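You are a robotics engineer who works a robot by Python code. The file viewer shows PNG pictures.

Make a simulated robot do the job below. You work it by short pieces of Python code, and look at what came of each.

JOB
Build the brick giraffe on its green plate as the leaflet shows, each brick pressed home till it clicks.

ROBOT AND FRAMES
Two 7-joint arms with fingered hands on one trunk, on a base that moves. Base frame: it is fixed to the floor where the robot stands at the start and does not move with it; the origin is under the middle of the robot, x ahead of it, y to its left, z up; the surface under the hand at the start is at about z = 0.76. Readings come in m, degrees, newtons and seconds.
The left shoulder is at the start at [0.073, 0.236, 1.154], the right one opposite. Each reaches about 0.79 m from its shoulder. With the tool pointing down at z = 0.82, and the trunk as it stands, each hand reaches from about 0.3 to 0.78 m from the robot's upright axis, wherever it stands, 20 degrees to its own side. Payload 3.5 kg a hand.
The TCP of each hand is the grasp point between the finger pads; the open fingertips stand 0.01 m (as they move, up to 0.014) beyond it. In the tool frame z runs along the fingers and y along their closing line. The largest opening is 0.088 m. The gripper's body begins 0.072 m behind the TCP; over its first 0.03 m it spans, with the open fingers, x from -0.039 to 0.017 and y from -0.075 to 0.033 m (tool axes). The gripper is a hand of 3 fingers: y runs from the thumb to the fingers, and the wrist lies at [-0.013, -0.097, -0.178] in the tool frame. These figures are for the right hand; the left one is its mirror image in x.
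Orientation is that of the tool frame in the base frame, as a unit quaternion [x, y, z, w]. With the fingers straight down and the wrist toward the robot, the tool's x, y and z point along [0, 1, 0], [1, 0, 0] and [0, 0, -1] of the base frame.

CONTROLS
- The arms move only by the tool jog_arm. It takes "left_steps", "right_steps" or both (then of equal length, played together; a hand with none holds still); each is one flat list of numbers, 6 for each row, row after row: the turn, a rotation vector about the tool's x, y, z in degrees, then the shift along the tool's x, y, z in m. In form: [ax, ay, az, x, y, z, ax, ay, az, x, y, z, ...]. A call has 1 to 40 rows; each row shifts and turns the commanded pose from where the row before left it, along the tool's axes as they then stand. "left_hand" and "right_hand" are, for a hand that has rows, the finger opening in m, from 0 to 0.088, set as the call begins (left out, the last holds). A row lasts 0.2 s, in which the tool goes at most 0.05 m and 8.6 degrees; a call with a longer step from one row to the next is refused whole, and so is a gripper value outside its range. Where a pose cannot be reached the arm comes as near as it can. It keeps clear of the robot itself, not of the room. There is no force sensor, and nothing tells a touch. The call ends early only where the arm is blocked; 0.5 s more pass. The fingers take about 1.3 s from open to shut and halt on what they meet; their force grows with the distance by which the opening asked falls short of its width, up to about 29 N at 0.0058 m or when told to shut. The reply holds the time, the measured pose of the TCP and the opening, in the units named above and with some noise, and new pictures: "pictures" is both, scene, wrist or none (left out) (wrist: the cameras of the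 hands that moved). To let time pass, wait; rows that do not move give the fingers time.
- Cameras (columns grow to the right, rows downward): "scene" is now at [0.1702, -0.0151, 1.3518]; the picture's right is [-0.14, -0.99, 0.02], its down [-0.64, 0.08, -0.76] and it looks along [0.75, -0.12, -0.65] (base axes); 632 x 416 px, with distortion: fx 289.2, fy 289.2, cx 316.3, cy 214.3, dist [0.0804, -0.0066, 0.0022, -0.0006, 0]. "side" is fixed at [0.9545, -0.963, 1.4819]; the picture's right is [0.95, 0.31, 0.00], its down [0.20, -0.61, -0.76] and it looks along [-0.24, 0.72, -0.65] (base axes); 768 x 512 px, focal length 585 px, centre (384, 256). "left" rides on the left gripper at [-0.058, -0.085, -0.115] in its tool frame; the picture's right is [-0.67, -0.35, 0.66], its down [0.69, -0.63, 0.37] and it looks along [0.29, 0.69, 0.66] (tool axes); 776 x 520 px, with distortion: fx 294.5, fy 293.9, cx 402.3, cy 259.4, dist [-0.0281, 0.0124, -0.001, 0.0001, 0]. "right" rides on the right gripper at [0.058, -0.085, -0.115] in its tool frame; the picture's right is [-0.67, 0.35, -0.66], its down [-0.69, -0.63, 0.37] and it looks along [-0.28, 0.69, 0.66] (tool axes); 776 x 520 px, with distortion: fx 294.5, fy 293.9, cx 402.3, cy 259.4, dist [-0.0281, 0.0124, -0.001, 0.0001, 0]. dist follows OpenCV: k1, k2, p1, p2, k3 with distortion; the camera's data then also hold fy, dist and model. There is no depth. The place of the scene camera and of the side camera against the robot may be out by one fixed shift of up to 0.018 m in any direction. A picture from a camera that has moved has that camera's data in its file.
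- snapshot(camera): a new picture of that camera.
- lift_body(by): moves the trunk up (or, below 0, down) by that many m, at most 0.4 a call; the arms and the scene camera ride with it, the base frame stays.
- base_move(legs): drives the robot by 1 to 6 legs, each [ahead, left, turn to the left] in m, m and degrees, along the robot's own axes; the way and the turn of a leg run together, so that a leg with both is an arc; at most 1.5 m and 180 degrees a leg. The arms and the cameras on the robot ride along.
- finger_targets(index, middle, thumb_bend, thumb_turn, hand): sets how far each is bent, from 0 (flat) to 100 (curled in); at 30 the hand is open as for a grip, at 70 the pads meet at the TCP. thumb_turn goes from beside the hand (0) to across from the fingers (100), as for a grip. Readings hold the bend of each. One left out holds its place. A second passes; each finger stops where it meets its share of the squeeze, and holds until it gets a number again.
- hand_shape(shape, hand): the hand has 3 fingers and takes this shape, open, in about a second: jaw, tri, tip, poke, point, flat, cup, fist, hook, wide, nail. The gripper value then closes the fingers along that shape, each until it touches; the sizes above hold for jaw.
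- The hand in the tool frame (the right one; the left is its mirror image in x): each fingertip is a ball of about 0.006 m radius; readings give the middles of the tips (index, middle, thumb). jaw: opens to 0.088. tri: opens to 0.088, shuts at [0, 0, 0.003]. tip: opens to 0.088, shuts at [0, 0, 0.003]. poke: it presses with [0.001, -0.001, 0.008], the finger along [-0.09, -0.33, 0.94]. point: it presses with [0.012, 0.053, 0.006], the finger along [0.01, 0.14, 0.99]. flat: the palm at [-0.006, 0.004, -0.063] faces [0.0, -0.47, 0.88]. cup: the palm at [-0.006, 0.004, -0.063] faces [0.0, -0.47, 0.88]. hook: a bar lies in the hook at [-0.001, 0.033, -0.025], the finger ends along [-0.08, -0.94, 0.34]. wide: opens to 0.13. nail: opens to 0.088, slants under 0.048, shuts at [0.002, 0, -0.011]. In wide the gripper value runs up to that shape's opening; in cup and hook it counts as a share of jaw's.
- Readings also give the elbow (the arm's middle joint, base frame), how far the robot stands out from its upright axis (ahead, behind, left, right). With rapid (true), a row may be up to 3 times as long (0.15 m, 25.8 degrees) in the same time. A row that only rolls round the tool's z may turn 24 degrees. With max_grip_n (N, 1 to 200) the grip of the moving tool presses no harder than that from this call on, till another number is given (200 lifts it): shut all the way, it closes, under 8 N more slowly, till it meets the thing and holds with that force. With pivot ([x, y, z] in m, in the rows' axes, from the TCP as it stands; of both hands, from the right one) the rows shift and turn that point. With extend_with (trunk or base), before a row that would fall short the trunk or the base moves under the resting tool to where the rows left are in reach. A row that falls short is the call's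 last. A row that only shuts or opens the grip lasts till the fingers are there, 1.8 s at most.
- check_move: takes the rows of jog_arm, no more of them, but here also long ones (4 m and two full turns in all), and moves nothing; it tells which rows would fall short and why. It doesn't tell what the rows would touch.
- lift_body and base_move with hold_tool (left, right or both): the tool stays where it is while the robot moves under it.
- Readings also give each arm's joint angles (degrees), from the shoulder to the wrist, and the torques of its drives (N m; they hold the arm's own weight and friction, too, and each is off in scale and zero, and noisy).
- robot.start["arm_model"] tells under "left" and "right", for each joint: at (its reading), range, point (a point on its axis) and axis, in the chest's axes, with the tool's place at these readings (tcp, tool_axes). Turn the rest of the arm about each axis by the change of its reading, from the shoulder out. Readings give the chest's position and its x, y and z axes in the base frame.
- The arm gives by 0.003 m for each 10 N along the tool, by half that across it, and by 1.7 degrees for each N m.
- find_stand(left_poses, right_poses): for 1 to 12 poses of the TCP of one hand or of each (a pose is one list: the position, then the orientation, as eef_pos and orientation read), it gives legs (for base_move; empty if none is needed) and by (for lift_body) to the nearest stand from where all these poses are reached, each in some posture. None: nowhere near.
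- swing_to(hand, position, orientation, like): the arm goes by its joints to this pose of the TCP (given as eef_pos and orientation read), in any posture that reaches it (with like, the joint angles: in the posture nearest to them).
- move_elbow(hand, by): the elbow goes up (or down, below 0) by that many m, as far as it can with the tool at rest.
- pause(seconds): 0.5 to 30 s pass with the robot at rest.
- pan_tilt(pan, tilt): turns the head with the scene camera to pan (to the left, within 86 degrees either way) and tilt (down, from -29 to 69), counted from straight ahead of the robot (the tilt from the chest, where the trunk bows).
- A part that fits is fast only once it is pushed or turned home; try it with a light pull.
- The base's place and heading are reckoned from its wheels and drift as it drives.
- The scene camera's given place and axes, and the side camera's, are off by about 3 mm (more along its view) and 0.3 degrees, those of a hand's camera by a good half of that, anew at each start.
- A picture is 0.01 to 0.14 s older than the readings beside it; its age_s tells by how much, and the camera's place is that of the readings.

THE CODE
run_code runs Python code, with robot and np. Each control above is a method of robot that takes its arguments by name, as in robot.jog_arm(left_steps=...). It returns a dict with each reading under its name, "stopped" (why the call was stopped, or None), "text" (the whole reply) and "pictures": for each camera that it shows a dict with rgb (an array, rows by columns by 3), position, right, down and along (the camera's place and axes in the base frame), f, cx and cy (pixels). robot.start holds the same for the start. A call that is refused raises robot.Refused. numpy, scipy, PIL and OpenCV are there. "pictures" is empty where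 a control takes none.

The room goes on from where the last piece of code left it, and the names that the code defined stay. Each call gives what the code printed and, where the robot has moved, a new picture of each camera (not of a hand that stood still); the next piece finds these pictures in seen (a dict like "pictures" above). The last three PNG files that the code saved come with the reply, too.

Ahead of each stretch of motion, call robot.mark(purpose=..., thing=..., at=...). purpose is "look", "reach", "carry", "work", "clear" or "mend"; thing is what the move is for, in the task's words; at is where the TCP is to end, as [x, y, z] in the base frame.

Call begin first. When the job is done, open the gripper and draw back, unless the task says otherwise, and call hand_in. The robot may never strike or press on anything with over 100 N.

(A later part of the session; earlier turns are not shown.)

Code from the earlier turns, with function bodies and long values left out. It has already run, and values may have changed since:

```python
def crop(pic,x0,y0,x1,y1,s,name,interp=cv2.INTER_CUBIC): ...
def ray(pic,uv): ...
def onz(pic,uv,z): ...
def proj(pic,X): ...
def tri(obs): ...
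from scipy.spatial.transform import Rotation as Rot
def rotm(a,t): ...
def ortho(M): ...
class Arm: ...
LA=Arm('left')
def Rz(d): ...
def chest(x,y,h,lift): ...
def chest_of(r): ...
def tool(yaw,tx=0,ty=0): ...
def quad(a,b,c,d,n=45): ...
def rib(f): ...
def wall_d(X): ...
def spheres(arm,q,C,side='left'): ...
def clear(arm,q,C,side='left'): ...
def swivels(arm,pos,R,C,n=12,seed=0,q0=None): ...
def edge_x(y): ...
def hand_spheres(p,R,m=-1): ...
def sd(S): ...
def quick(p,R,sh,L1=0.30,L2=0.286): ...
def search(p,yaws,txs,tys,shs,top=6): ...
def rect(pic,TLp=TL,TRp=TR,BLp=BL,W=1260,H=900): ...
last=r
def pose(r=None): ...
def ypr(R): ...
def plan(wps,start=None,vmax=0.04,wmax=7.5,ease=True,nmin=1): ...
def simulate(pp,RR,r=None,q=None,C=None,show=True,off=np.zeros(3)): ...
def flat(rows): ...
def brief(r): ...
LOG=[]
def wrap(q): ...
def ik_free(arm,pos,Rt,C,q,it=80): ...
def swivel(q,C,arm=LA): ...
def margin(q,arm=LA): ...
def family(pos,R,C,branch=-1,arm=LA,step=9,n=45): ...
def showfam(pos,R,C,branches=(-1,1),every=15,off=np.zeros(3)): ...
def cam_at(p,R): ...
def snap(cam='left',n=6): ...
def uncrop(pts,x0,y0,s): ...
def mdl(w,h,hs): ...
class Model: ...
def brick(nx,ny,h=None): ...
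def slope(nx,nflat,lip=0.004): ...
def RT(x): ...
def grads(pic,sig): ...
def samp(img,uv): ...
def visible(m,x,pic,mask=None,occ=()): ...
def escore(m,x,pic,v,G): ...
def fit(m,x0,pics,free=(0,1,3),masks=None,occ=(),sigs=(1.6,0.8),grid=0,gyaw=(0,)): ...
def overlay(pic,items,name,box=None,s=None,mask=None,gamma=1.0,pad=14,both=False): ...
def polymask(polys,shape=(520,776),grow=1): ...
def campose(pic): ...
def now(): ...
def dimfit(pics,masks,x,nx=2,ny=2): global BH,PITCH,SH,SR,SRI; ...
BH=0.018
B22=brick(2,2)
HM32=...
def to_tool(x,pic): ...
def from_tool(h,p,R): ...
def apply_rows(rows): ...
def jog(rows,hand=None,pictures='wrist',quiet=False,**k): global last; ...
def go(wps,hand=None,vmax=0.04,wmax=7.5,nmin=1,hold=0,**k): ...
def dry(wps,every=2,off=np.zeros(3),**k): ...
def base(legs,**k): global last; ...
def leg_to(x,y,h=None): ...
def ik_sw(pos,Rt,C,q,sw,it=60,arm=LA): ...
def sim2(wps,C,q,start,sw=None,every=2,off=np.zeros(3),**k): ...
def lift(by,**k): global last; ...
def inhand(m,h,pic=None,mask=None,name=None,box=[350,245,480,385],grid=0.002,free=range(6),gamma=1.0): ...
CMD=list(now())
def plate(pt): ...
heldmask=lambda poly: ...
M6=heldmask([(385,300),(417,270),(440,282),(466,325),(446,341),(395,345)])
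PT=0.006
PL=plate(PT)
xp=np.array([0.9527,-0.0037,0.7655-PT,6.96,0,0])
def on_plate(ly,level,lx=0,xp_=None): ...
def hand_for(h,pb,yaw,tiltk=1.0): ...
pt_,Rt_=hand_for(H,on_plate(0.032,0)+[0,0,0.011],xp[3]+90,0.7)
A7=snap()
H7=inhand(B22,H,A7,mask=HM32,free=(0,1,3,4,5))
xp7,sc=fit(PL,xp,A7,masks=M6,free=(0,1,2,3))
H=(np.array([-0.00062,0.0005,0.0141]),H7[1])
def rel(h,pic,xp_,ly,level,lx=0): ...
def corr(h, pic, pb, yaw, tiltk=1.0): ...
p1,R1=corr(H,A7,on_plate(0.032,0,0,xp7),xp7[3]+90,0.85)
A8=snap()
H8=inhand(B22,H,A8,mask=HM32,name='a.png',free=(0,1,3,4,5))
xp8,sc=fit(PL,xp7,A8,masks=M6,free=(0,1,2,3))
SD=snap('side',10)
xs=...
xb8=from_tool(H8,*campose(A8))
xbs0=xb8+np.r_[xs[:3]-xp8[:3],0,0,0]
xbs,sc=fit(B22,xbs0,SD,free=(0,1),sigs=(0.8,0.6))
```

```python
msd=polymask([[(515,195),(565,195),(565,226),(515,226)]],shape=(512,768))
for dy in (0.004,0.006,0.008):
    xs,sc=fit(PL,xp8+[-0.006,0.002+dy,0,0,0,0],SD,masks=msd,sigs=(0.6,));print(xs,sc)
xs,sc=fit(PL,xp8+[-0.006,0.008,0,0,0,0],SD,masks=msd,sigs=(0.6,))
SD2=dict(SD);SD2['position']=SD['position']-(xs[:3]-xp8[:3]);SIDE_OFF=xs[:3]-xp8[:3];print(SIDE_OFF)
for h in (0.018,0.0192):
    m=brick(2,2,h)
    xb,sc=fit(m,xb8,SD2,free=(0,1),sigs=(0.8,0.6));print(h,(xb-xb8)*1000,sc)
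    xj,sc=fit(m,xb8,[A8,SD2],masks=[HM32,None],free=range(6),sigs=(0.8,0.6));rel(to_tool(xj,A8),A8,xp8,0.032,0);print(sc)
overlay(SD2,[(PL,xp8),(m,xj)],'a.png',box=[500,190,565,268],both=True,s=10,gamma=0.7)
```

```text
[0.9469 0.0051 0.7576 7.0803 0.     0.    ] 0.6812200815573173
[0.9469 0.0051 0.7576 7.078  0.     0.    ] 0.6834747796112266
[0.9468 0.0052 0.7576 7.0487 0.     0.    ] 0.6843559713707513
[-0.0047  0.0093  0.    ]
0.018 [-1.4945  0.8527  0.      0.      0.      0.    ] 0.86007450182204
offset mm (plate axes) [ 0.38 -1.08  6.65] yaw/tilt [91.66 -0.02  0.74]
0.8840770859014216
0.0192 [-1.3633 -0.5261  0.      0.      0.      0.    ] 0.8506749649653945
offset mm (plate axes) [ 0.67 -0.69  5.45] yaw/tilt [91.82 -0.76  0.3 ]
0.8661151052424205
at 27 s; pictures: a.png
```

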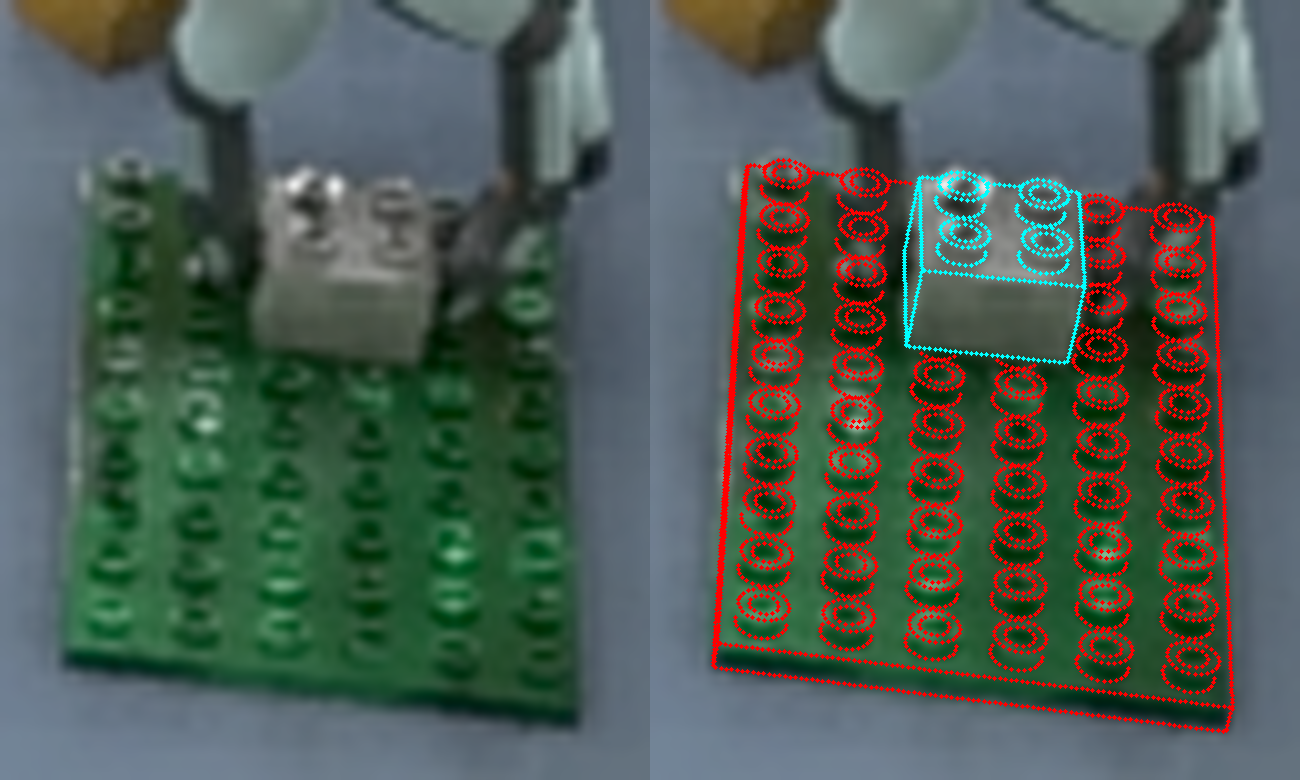

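```python
BH=0.0192;B22=brick(2,2)
H=to_tool(xj,A8);print(H[0])
def nudge(dx=0,dy=0,dz=0,dyaw=0):
    return CMD[0]+Rz(xp[3])@np.array([dx,dy,dz])*1e-3,Rz(dyaw)@CMD[1]
def force(r=None,ref=None):
    r=r or last;J=LA.jac(r['left_joint angles'],chest_of(r))[3]
    dt=np.array(r['left_joint torques'])-np.array(ref['left_joint torques'])
    return -np.linalg.lstsq(J[:3].T,dt,rcond=None)[0]
FREE=LOG[-2];print('force',force(ref=FREE))
def status(m,h,ly,level,lx=0,mask=None,pmask=None,name='a.png',gamma=0.8,box=[340,235,490,395]):
    global xpn,Hn,An,Sn
    An=snap();Sn=snap('side',8)
    xpn,sc=fit(PL,xpn,An,masks=M6 if pmask is None else pmask,free=(0,1,2,3));print('plate',xpn[:4],'%.3f'%sc)
    xs,sc=fit(PL,xpn+np.r_[SIDE_OFF,0,0,0],Sn,masks=msd,sigs=(0.6,));print('side off',np.round((xs-xpn)[:4]*[1e3,1e3,1e3,1],2))
    Sn['position']=Sn['position']-(xs[:3]-xpn[:3])
    mk=HM32 if mask is None else mask
    h=inhand(m,h,An,mask=mk,free=(0,1,3,4,5));rel(h,An,xpn,ly,level,lx)
    xj,sc=fit(m,from_tool(h,*campose(An)),[An,Sn],masks=[mk,None],free=range(6),sigs=(0.8,0.6));Hn=to_tool(xj,An)
    print('joint: inhand',np.round(Hn[0]*1e3,2),end=' ');o=rel(Hn,An,xpn,ly,level,lx)
    overlay(An,[(m,xj)],name,box=box,both=True,gamma=gamma);return o
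xpn=xp8.copy()
a=nudge(-0.6,0.7,0,-1.5);b=(a[0]-[0,0,0.005],a[1])
robot.mark(purpose="work",thing="white 2x2 brick",at=list(b[0]))
r=go([a,b],vmax=0.002,wmax=2,hand=0,max_grip_n=18)
print('force',force(ref=FREE))
status(B22,H,0.032,0)
```

```text
[-0.0007  0.0001  0.0137]
force [-0.5248 -0.3224  7.5913]
t 28.2 stop None p [0.946  0.0257 0.7814] ypr [ 6.29 -1.36  2.6 ] w 0.0231 
 q [10.1, 77.4, -47.9, 56.8, 63.2, -51.3, 112.4] elb [0.7, 0.1851, 1.142] 
 tq [1.79, 3.75, -0.78, 0.07, 1.23, 0.25, -0.1] tips [[-0.0056, 0.0179, 0.0039], [0.009, 0.0176, 0.0032], [-0.0017, -0.0198, 0.0022]] 
 base [0.1661, 0.2015, -84.0] chest [0.1631, 0.212, 1.2284]
 cam-pose [0.9479 0.0266 0.7824] [ 6.28 -1.54  2.62] | err mm [ 0.4 -2.1  8.3] deg [-0.21 -0.61 -0.  ] sw 57
force [-0.1941  0.0066 18.6112]
plate [ 0.952  -0.0047  0.7579  7.111 ] 0.873
side off [-5.19  9.44  0.   -0.13]
inhand [-0.6   1.16 13.75] rot [-0.93 -2.27  1.23] score 0.974
offset mm (plate axes) [ 1.27 -0.34  4.8 ] yaw/tilt [90.11 -0.32 -0.35]
joint: inhand [-0.75  0.83 13.52] offset mm (plate axes) [ 0.93 -0.5   5.02] yaw/tilt [89.95 -0.12  0.09]
at 28 s; pictures: scene, side, a.png
```

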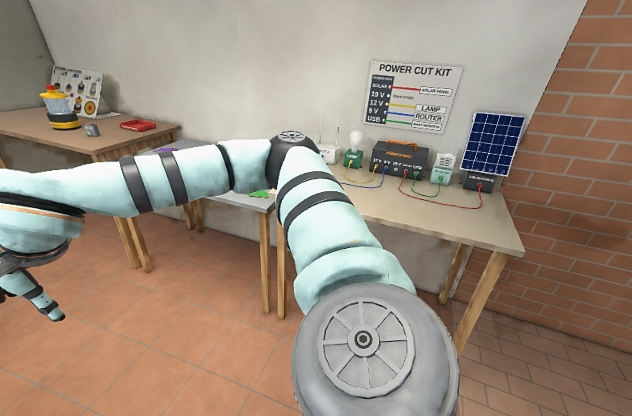

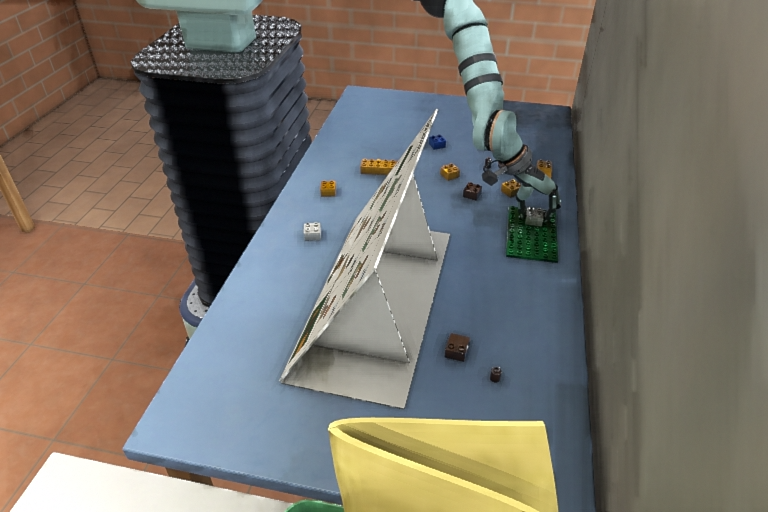

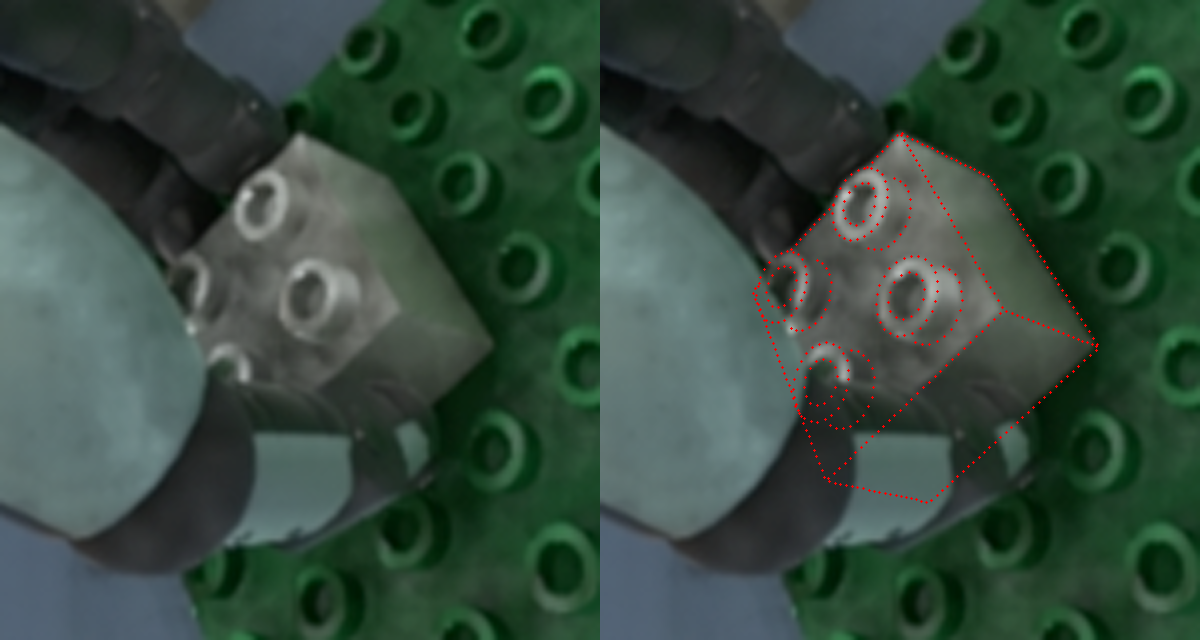

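```python
H=Hn
a=nudge(0,0,8.5);b=nudge(-0.9,-0.8,9.6)
robot.mark(purpose="mend",thing="white 2x2 brick",at=list(b[0]))
r=go([a,b],vmax=0.005,hand=0,max_grip_n=14)
print('force',force(ref=FREE))
status(B22,H,0.032,0)
```

```text
t 29.2 stop None p [0.9456 0.0264 0.7825] ypr [ 6.22 -0.98  3.03] w 0.0231 
 q [9.4, 78.5, -47.6, 58.8, 63.6, -52.0, 113.3] elb [0.6981, 0.1854, 1.1455] 
 tq [4.8, 13.47, 2.29, -2.18, -0.24, -0.07, 0.16] tips [[-0.0056, 0.0179, 0.0039], [0.009, 0.0176, 0.0032], [0.0006, -0.02, 0.0019]] 
 base [0.166, 0.2016, -84.0] chest [0.1677, 0.2129, 1.2275]
 cam-pose [0.9464 0.0276 0.7826] [ 6.31 -1.03  2.82] | err mm [-0.2 -0.2 -1.2] deg [-0.07 -0.08  0.03] sw 57
force [ 0.958  -1.1851 -0.3998]
plate [ 0.9519 -0.003   0.7572  7.0575] 0.863
side off [-5.69  9.38  0.   -0.  ]
inhand [-0.3  -0.17 13.52] rot [-0.88 -1.19  1.85] score 0.892
offset mm (plate axes) [-1.6  -0.61  5.89] yaw/tilt [90.16 -1.61  0.77]
joint: inhand [ 0.05  0.72 14.56] offset mm (plate axes) [-0.69 -0.22  4.89] yaw/tilt [89.83 -1.28  0.57]
at 29 s; pictures: scene, right, side, a.png
```

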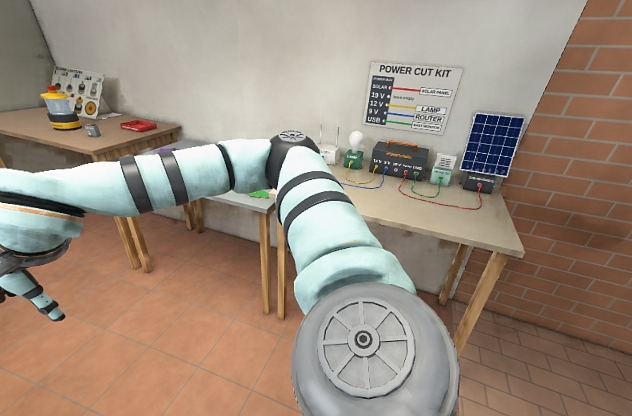

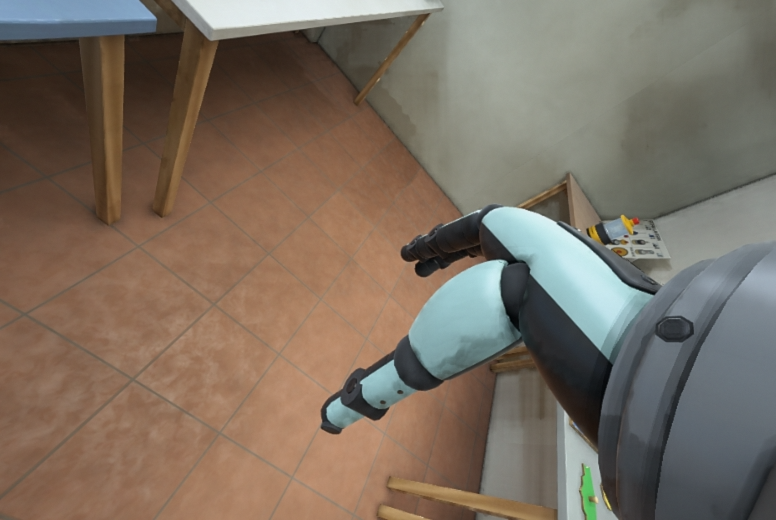

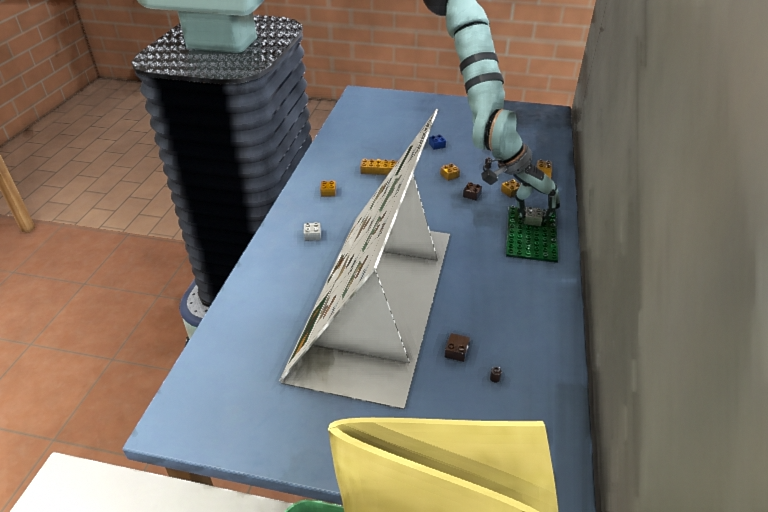

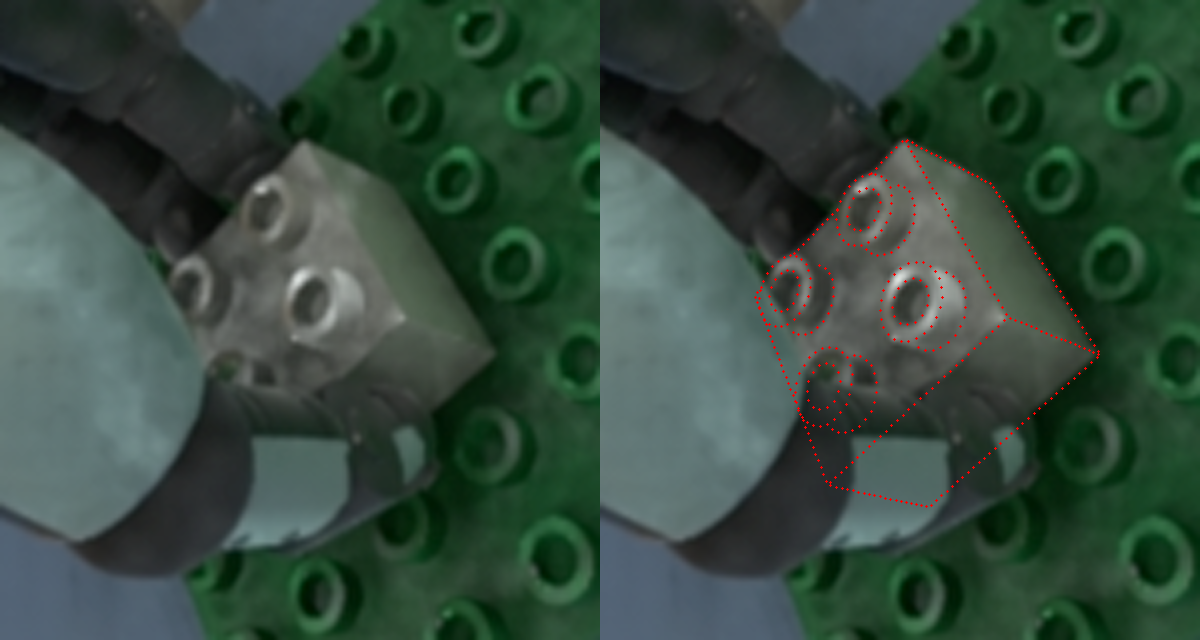

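```python
H=Hn
a=nudge(0.1,0.3,-3);b=nudge(0.1,0.3,-9)
robot.mark(purpose="work",thing="white 2x2 brick",at=list(b[0]))
r=go([a,b],vmax=0.002,hand=0,max_grip_n=18)
print('force',force(ref=FREE))
status(B22,(H[0]-[0,0,0.0008],H[1]),0.032,0)
```

```text
t 30.6 stop None p [0.9464 0.0266 0.78  ] ypr [ 6.38 -1.21  2.77] w 0.0227 
 q [9.9, 77.2, -47.7, 56.9, 63.2, -51.5, 112.5] elb [0.6986, 0.1814, 1.1415] 
 tq [3.29, 8.53, 0.84, -0.88, 0.41, 0.32, 0.09] tips [[-0.0064, 0.0183, 0.0037], [0.009, 0.0176, 0.0032], [0.0006, -0.02, 0.0019]] 
 base [0.166, 0.2016, -84.0] chest [0.1626, 0.2134, 1.2271]
 cam-pose [0.946  0.0279 0.7814] [ 6.26 -1.33  2.81] | err mm [-0.7 -0.2  6.6] deg [-0.04 -0.38 -0.03] sw 57
force [ 0.5007 -0.383   9.2472]
plate [ 0.951  -0.0029  0.7586  6.4644] 0.874
side off [-4.21  7.65  0.    0.13]
inhand [-0.17  0.51 13.74] rot [-0.4  -1.11  1.29] score 0.959
offset mm (plate axes) [-0.66 -0.27  3.05] yaw/tilt [90.23 -1.7  -0.05]
joint: inhand [-0.44 -0.19 13.1 ] offset mm (plate axes) [-1.37 -0.57  3.66] yaw/tilt [90.44 -1.74  0.37]
at 31 s; pictures: scene, side, a.png
```

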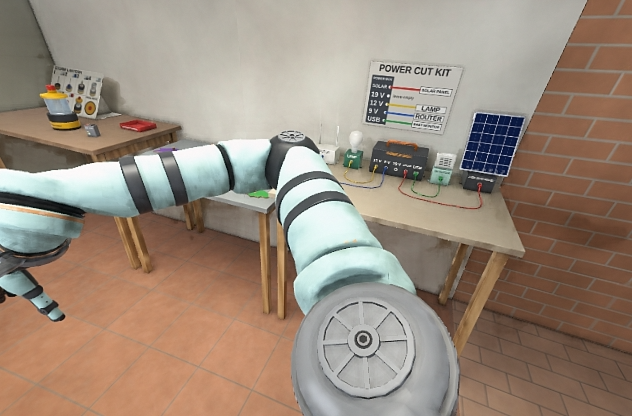

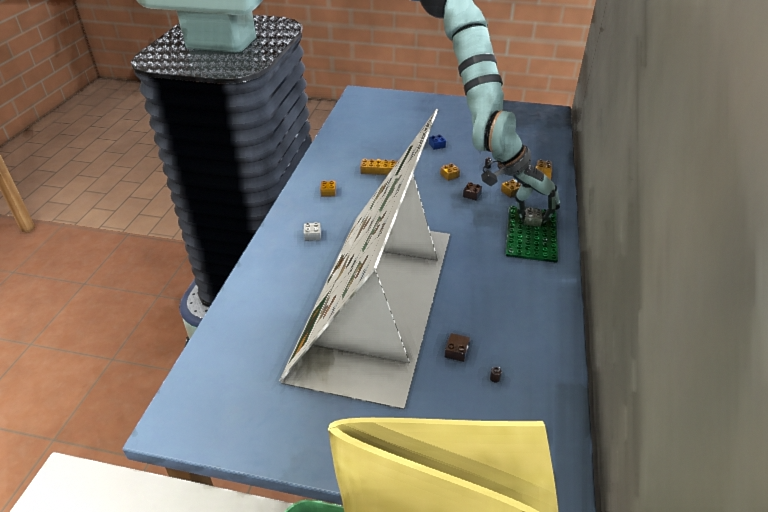

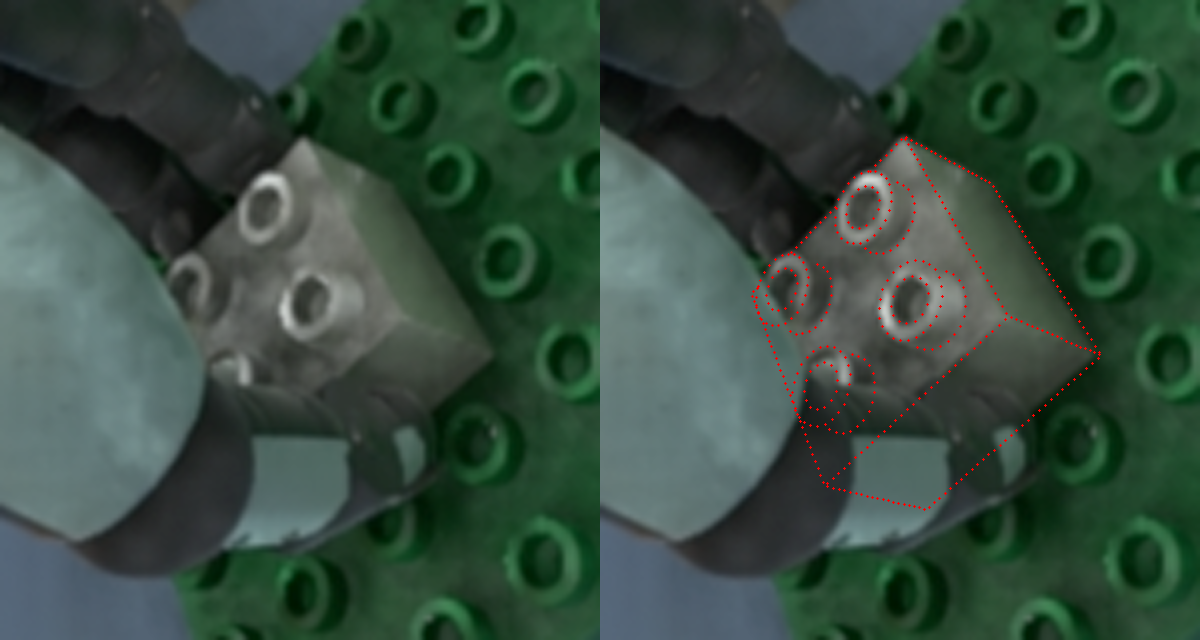

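```python
H=Hn
b=nudge(0.2,0.1,-6)
robot.mark(purpose="work",thing="white 2x2 brick",at=list(b[0]))
r=go([b],vmax=0.002)
print('force',force(ref=FREE))
status(B22,(H[0]+[0,0,0.0004],H[1]),0.032,0)
```

```text
t 31.7 stop None p [0.9462 0.0279 0.7798] ypr [ 6.54 -1.45  2.68] w 0.0229 
 q [10.3, 76.5, -47.7, 55.9, 62.8, -51.3, 112.2] elb [0.6978, 0.1841, 1.1378] 
 tq [2.07, 2.6, -0.99, -0.09, 1.23, 0.61, -0.08] tips [[-0.0057, 0.0173, 0.0028], [0.009, 0.0176, 0.0032], [0.0006, -0.02, 0.0019]] 
 base [0.1661, 0.2016, -84.0] chest [0.1615, 0.2141, 1.2262]
 cam-pose [0.9461 0.0272 0.7805] [ 6.36 -1.64  2.78] | err mm [-0.8 -1.1 11.7] deg [-0.04 -0.7   0.08] sw 58
force [-4.0208  2.1728 23.8294]
plate [ 0.9511 -0.0035  0.7586  6.4808] 0.873
side off [-4.2   8.33  0.    0.2 ]
inhand [ 0.15  0.48 13.55] rot [-0.43 -0.14  1.03] score 0.953
offset mm (plate axes) [-0.58 -0.15  2.35] yaw/tilt [90.38 -2.63 -0.63]
joint: inhand [-0.25 -0.39 12.74] offset mm (plate axes) [-1.48 -0.59  3.11] yaw/tilt [90.53 -2.53 -0.15]
at 32 s; pictures: scene, side, a.png
```

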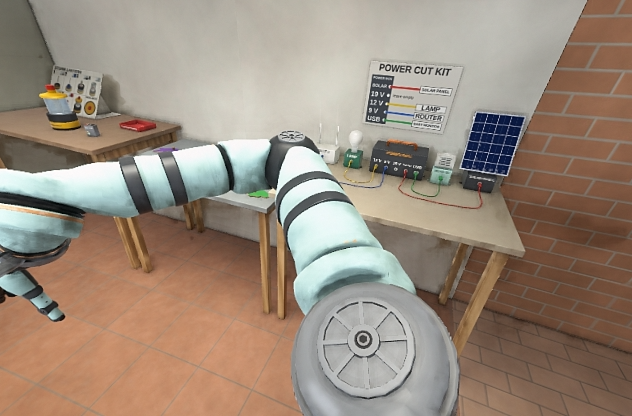

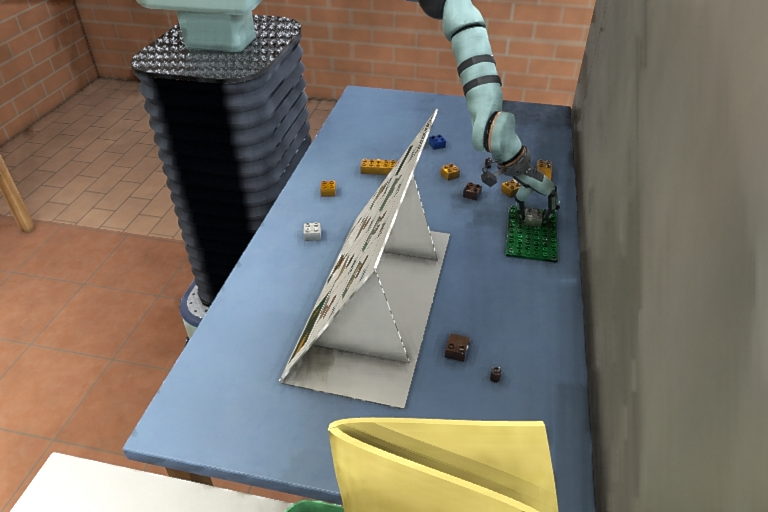

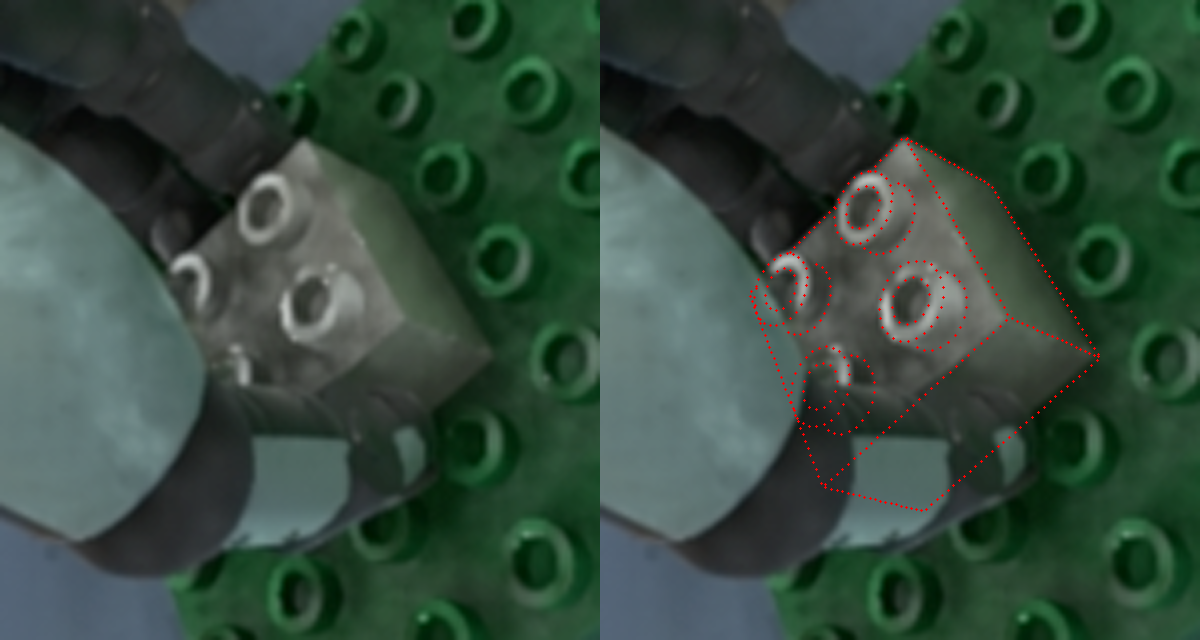

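```python
H=Hn
def about(p_R,h,rv_deg):
    p,R=p_R;c=p+R@h[0];Q=Rot.from_rotvec(np.radians(Rz(xp[3])@np.array(rv_deg,float))).as_matrix()
    return c+Q@(p-c),Q@R
a=about(nudge(0.2,0,0),H,[-2.6,0.3,0]);print(ypr(a[1]))
b=(a[0]-[0,0,0.005],a[1])
robot.mark(purpose="work",thing="white 2x2 brick",at=list(b[0]))
r=go([a,b],vmax=0.002,wmax=1.5,hand=0,max_grip_n=24)
print('force',force(ref=FREE))
status(B22,(H[0]+[0,0,0.0004],H[1]),0.032,0)
```

```text
[ 6.3172 -0.687   0.288 ]
t 33.0 stop None p [0.9458 0.0249 0.7778] ypr [ 5.84 -1.3  -0.07] w 0.0217 
 q [8.9, 76.8, -47.1, 56.2, 61.2, -47.5, 112.8] elb [0.695, 0.1879, 1.1387] 
 tq [-1.69, -0.38, -2.79, -0.1, 1.54, 0.14, -0.09] tips [[-0.0025, 0.0172, 0.0024], [0.009, 0.0176, 0.0032], [0.0025, -0.0205, 0.0016]] 
 base [0.166, 0.2015, -84.0] chest [0.1592, 0.2139, 1.2276]
 cam-pose [0.9468 0.0268 0.7801] [ 5.82 -1.54 -0.04] | err mm [-0.2 -2.1 16.3] deg [-0.23 -0.88 -0.5 ] sw 57
force [-4.1867 -1.2001 29.9381]
plate [ 0.9519 -0.0022  0.759   6.494 ] 0.858
side off [-4.98  6.41  0.    0.15]
inhand [ 2.52  0.66 13.17] rot [-0.92  2.41  0.98] score 0.835
offset mm (plate axes) [-0.71 -0.14  1.91] yaw/tilt [90.31 -2.35 -0.55]
joint: inhand [ 2.13 -0.07 12.38] offset mm (plate axes) [-1.47 -0.52  2.67] yaw/tilt [90.38 -2.17 -0.55]
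at 33 s; pictures: scene, side, a.png
```

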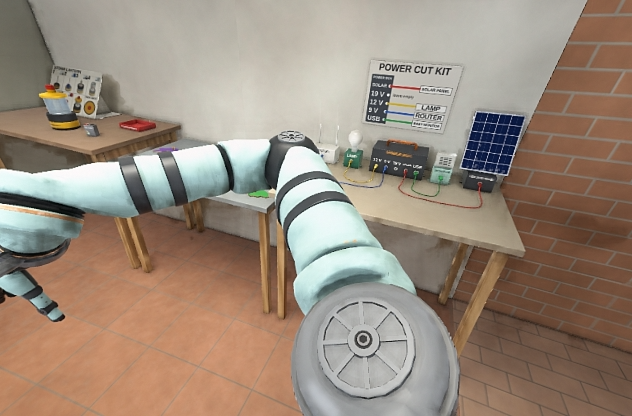

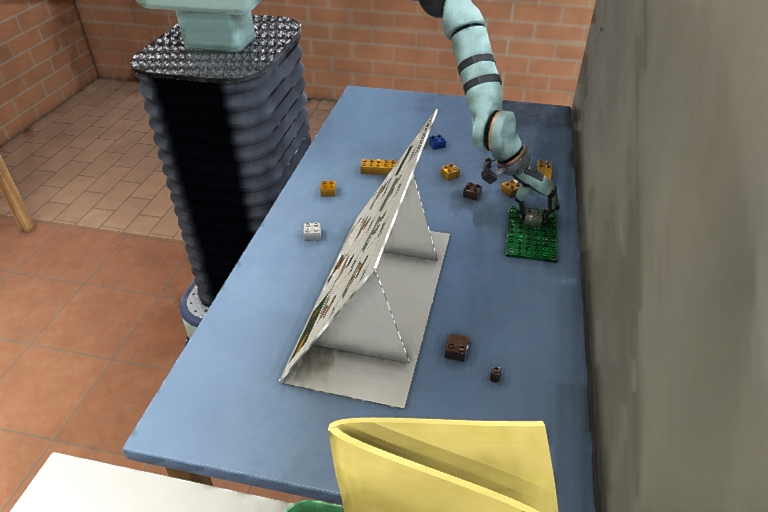

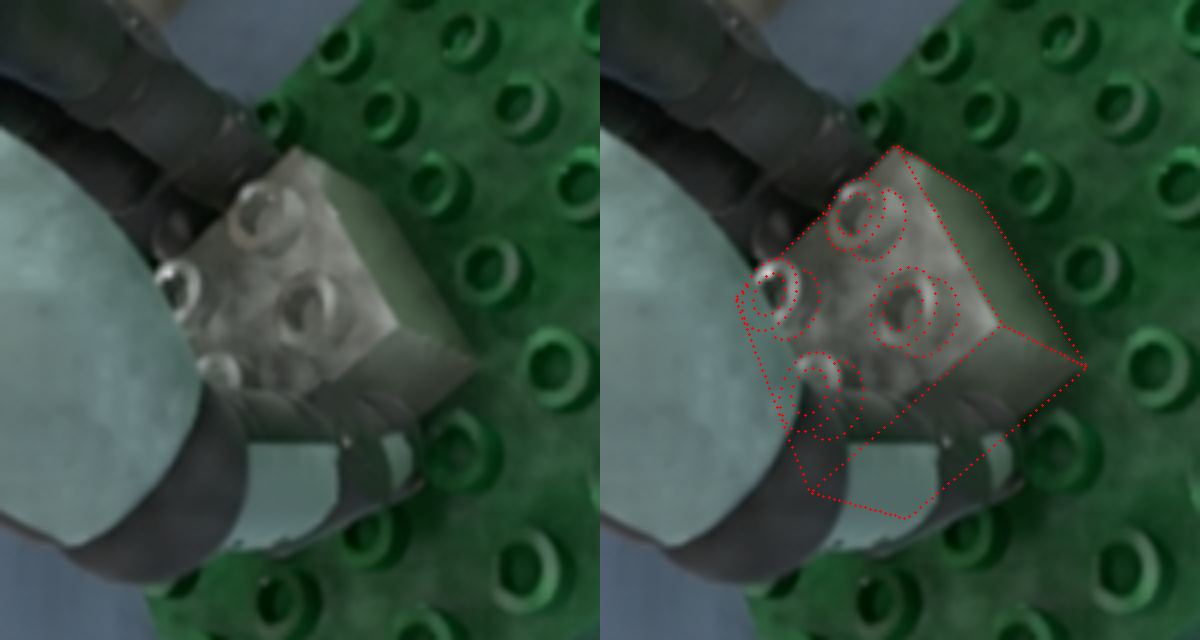

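```python
H=Hn
a=nudge(-0.3,0.3,14.5)
robot.mark(purpose="mend",thing="white 2x2 brick",at=list(a[0]+[0,0,0.006]))
r=go([a],vmax=0.008,hand=0,max_grip_n=12)
print('force',force(ref=FREE))
status(B22,(H[0]+[-0.001,0,0.0004],H[1]),0.032,0)
xb=from_tool(Hn,*campose(An))
a=nudge(0,0,5.5)
rows,_,_=plan([(a[0],tool(6.4))],start=tuple(CMD))
r=jog(np.vstack([np.zeros((2,6)),rows]),hand=0.046)
status(B22,(to_tool(xb,snap(n=1))),0.032,0,name='b.png',mask=np.zeros_like(HM32))
```

```text
t 34.0 stop None p [0.9467 0.0268 0.7787] ypr [ 5.91 -0.82  0.12] w 0.0243 
 q [7.7, 78.4, -46.7, 58.9, 61.7, -48.2, 114.2] elb [0.7007, 0.1911, 1.1468] 
 tq [3.77, 12.02, 1.96, -2.35, 0.12, -0.03, 0.05] tips [[-0.0054, 0.0172, 0.0033], [0.009, 0.0176, 0.0032], [0.0001, -0.021, 0.0021]] 
 base [0.1661, 0.2016, -84.0] chest [0.1639, 0.2123, 1.2274]
 cam-pose [0.947  0.0275 0.7805] [ 6.04 -0.87  0.21] | err mm [ 0.3 -1.6  2.2] deg [-0.06 -0.19 -0.27] sw 56
force [-0.7139 -1.1886  3.6564]
plate [ 0.9517 -0.0032  0.7587  6.5804] 0.875
side off [-4.79  7.94  0.    0.03]
inhand [ 0.4  -0.85 12.77] rot [-0.88  2.32  0.99] score 0.846
offset mm (plate axes) [-1.8  -0.48  3.02] yaw/tilt [90.38 -2.52  0.12]
joint: inhand [ 0.49 -0.53 13.12] offset mm (plate axes) [-1.48 -0.4   2.67] yaw/tilt [90.19 -2.17  0.02]
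t 36.5 stop None p [0.946  0.0263 0.7841] ypr [ 6.16  0.02 -0.32] w 0.0402 
 q [6.9, 79.5, -46.3, 59.8, 63.1, -47.5, 113.5] elb [0.7012, 0.194, 1.1515] 
 tq [4.74, 13.75, 2.66, -2.31, -0.06, 0.03, 0.09] tips [[-0.0054, 0.0276, 0.0036], [0.0083, 0.0273, 0.0031], [-0.0001, -0.0255, 0.0024]] 
 base [0.1661, 0.2016, -84.0] chest [0.1642, 0.2126, 1.2275]
 cam-pose [0.9471 0.0278 0.7836] [ 6.   -0.1  -0.47] | err mm [ 0.4 -1.4 -0.2] deg [-0.46 -0.15 -0.4 ] sw 55
plate [ 0.9519 -0.0032  0.7576  6.3475] 0.842
side off [-5.4   9.88  0.   -0.14]
inhand [-0.07 -1.16 16.18] rot [-1.14  2.54  0.65] score 0.717
offset mm (plate axes) [-2.42 -0.9   3.82] yaw/tilt [90.79 -2.07  0.56]
joint: inhand [ 0.4   0.09 17.6 ] offset mm (plate axes) [-1.16 -0.45  2.4 ] yaw/tilt [90.37 -1.56  0.31]
at 37 s; pictures: scene, right, left, side, a.png, b.png
```

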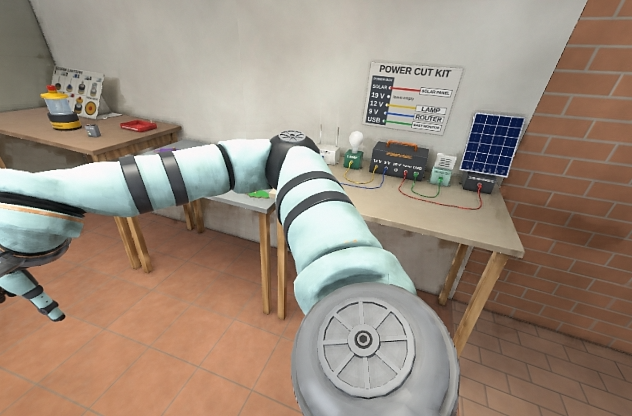

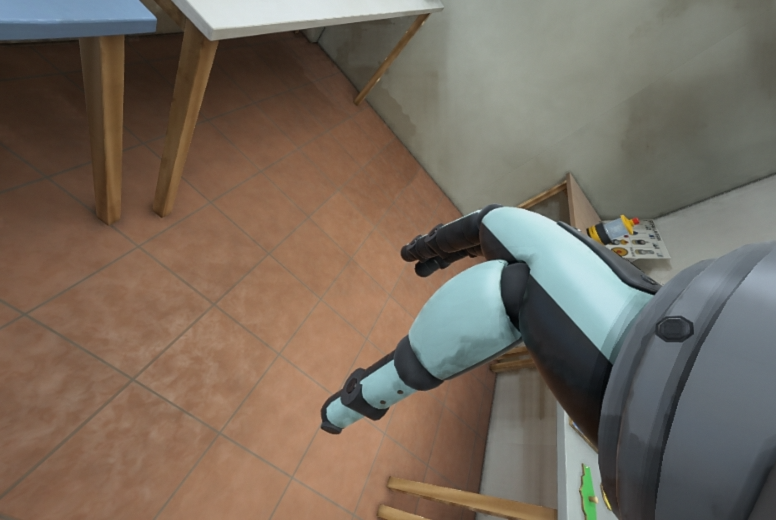

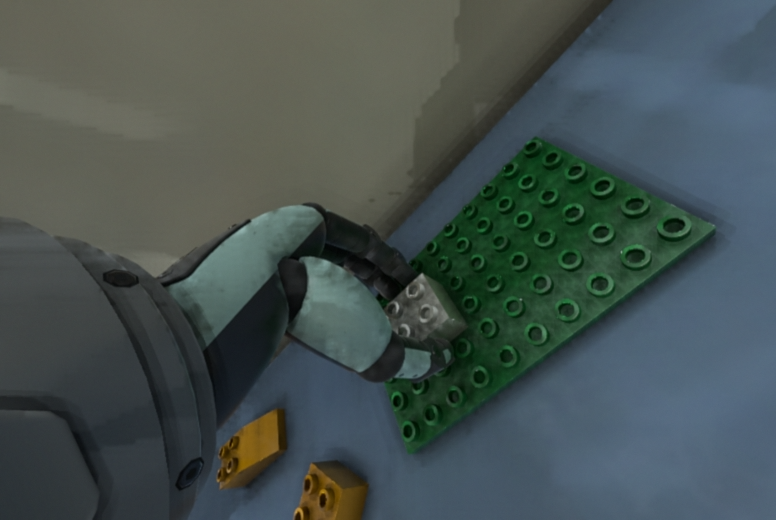

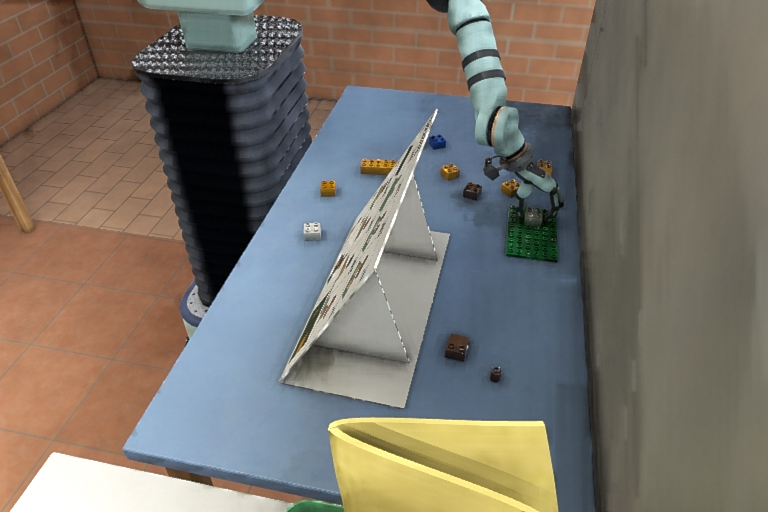

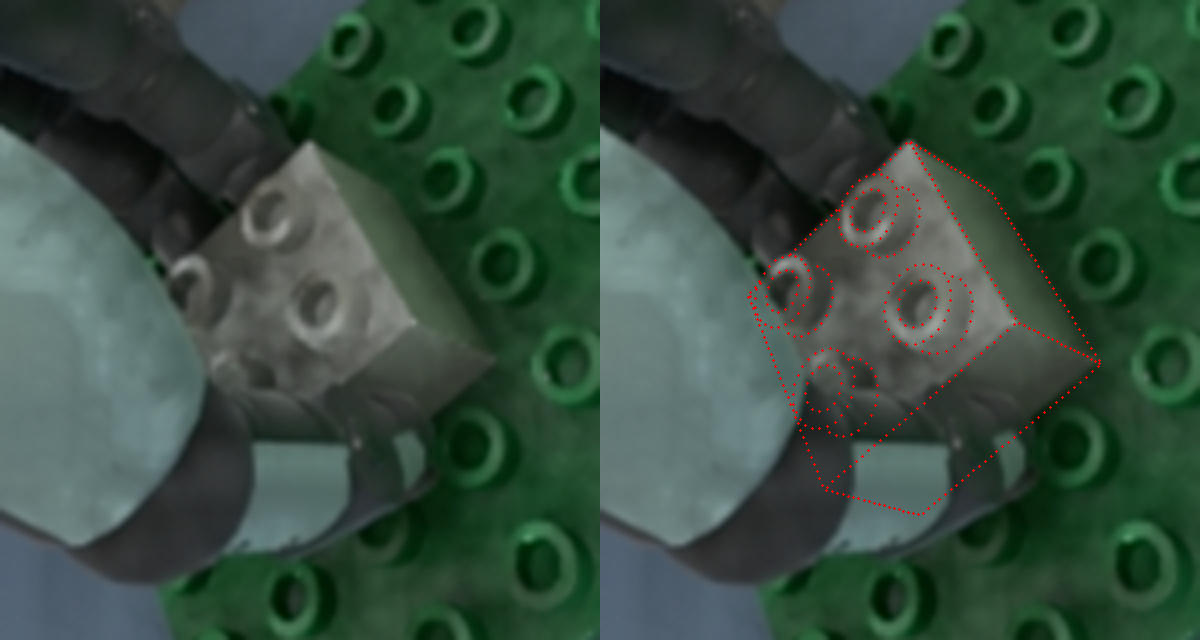

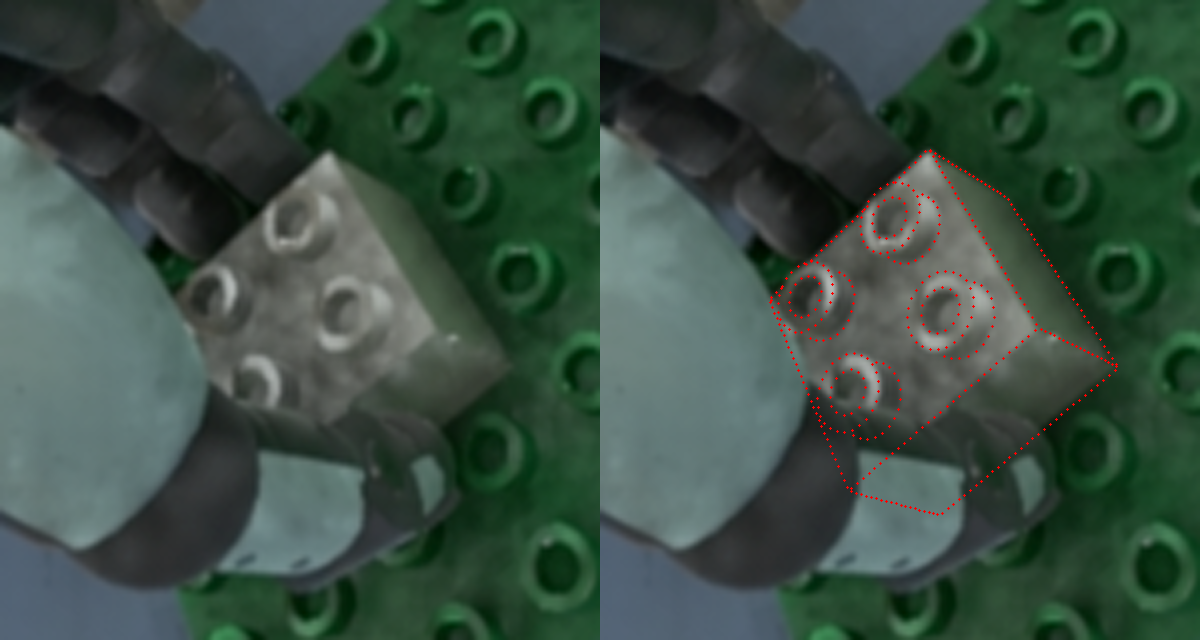

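```python
An=snap(n=16);Sn=snap('side',16)
mk=polymask([uncrop([(0,120),(160,270),(205,385),(250,400),(330,420),(365,400),(420,410),(460,470),(460,520),(300,600),(0,640)],340,235,4)],grow=2)
xpn,sc=fit(PL,xpn,An,masks=M6|polymask([[(400,280),(425,270),(472,325),(455,345),(458,365),(420,388),(380,380)]],grow=2),free=(0,1,2,3));print(xpn,sc)
xs,sc=fit(PL,xpn+np.r_[SIDE_OFF,0,0,0],Sn,masks=msd,sigs=(0.6,));Sn['position']=Sn['position']-(xs[:3]-xpn[:3])
x0=np.r_[on_plate(0.032,0,0,xpn),xpn[3],0,0]
for h in (0.0186,0.0192,0.020):
    m=brick(2,2,h)
    for fr in ((2,),(2,4,5),range(6)):
        x,sc=fit(m,x0+[0,0,0.001,0,0,0],An,masks=mk,free=fr,sigs=(1,0.7));print(h,np.round((x-x0)*[1e3,1e3,1e3,1,1,1],2),'%.3f'%sc)
overlay(An,[(B22,x0)],'a.png',box=[375,260,480,365],both=True,gamma=0.7)
overlay(Sn,[(B22,x0)],'b.png',box=[515,198,555,238],both=True,gamma=0.6)
```

```text
[ 0.9518 -0.0032  0.7576  6.3525  0.      0.    ] 0.8527685395760327
0.0186 [0.   0.   1.15 0.   0.   0.  ] 0.888
0.0186 [ 0.    0.    1.73  0.   -0.56  1.44] 0.964
0.0186 [ 0.13  0.05  1.57 -0.09 -0.61  1.37] 0.962
0.0192 [0.   0.   0.63 0.   0.   0.  ] 0.881
0.0192 [ 0.    0.    1.2   0.   -0.56  1.46] 0.960
0.0192 [ 0.72  0.43  0.41 -0.14 -1.07  1.49] 0.965
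0.02 [ 0.    0.   -0.13  0.    0.    0.  ] 0.852
0.02 [ 0.    0.    0.52  0.   -0.78  1.5 ] 0.938
0.02 [ 1.45  0.98 -1.07 -0.25 -1.55  1.86] 0.958
at 37 s; pictures: a.png, b.png
```

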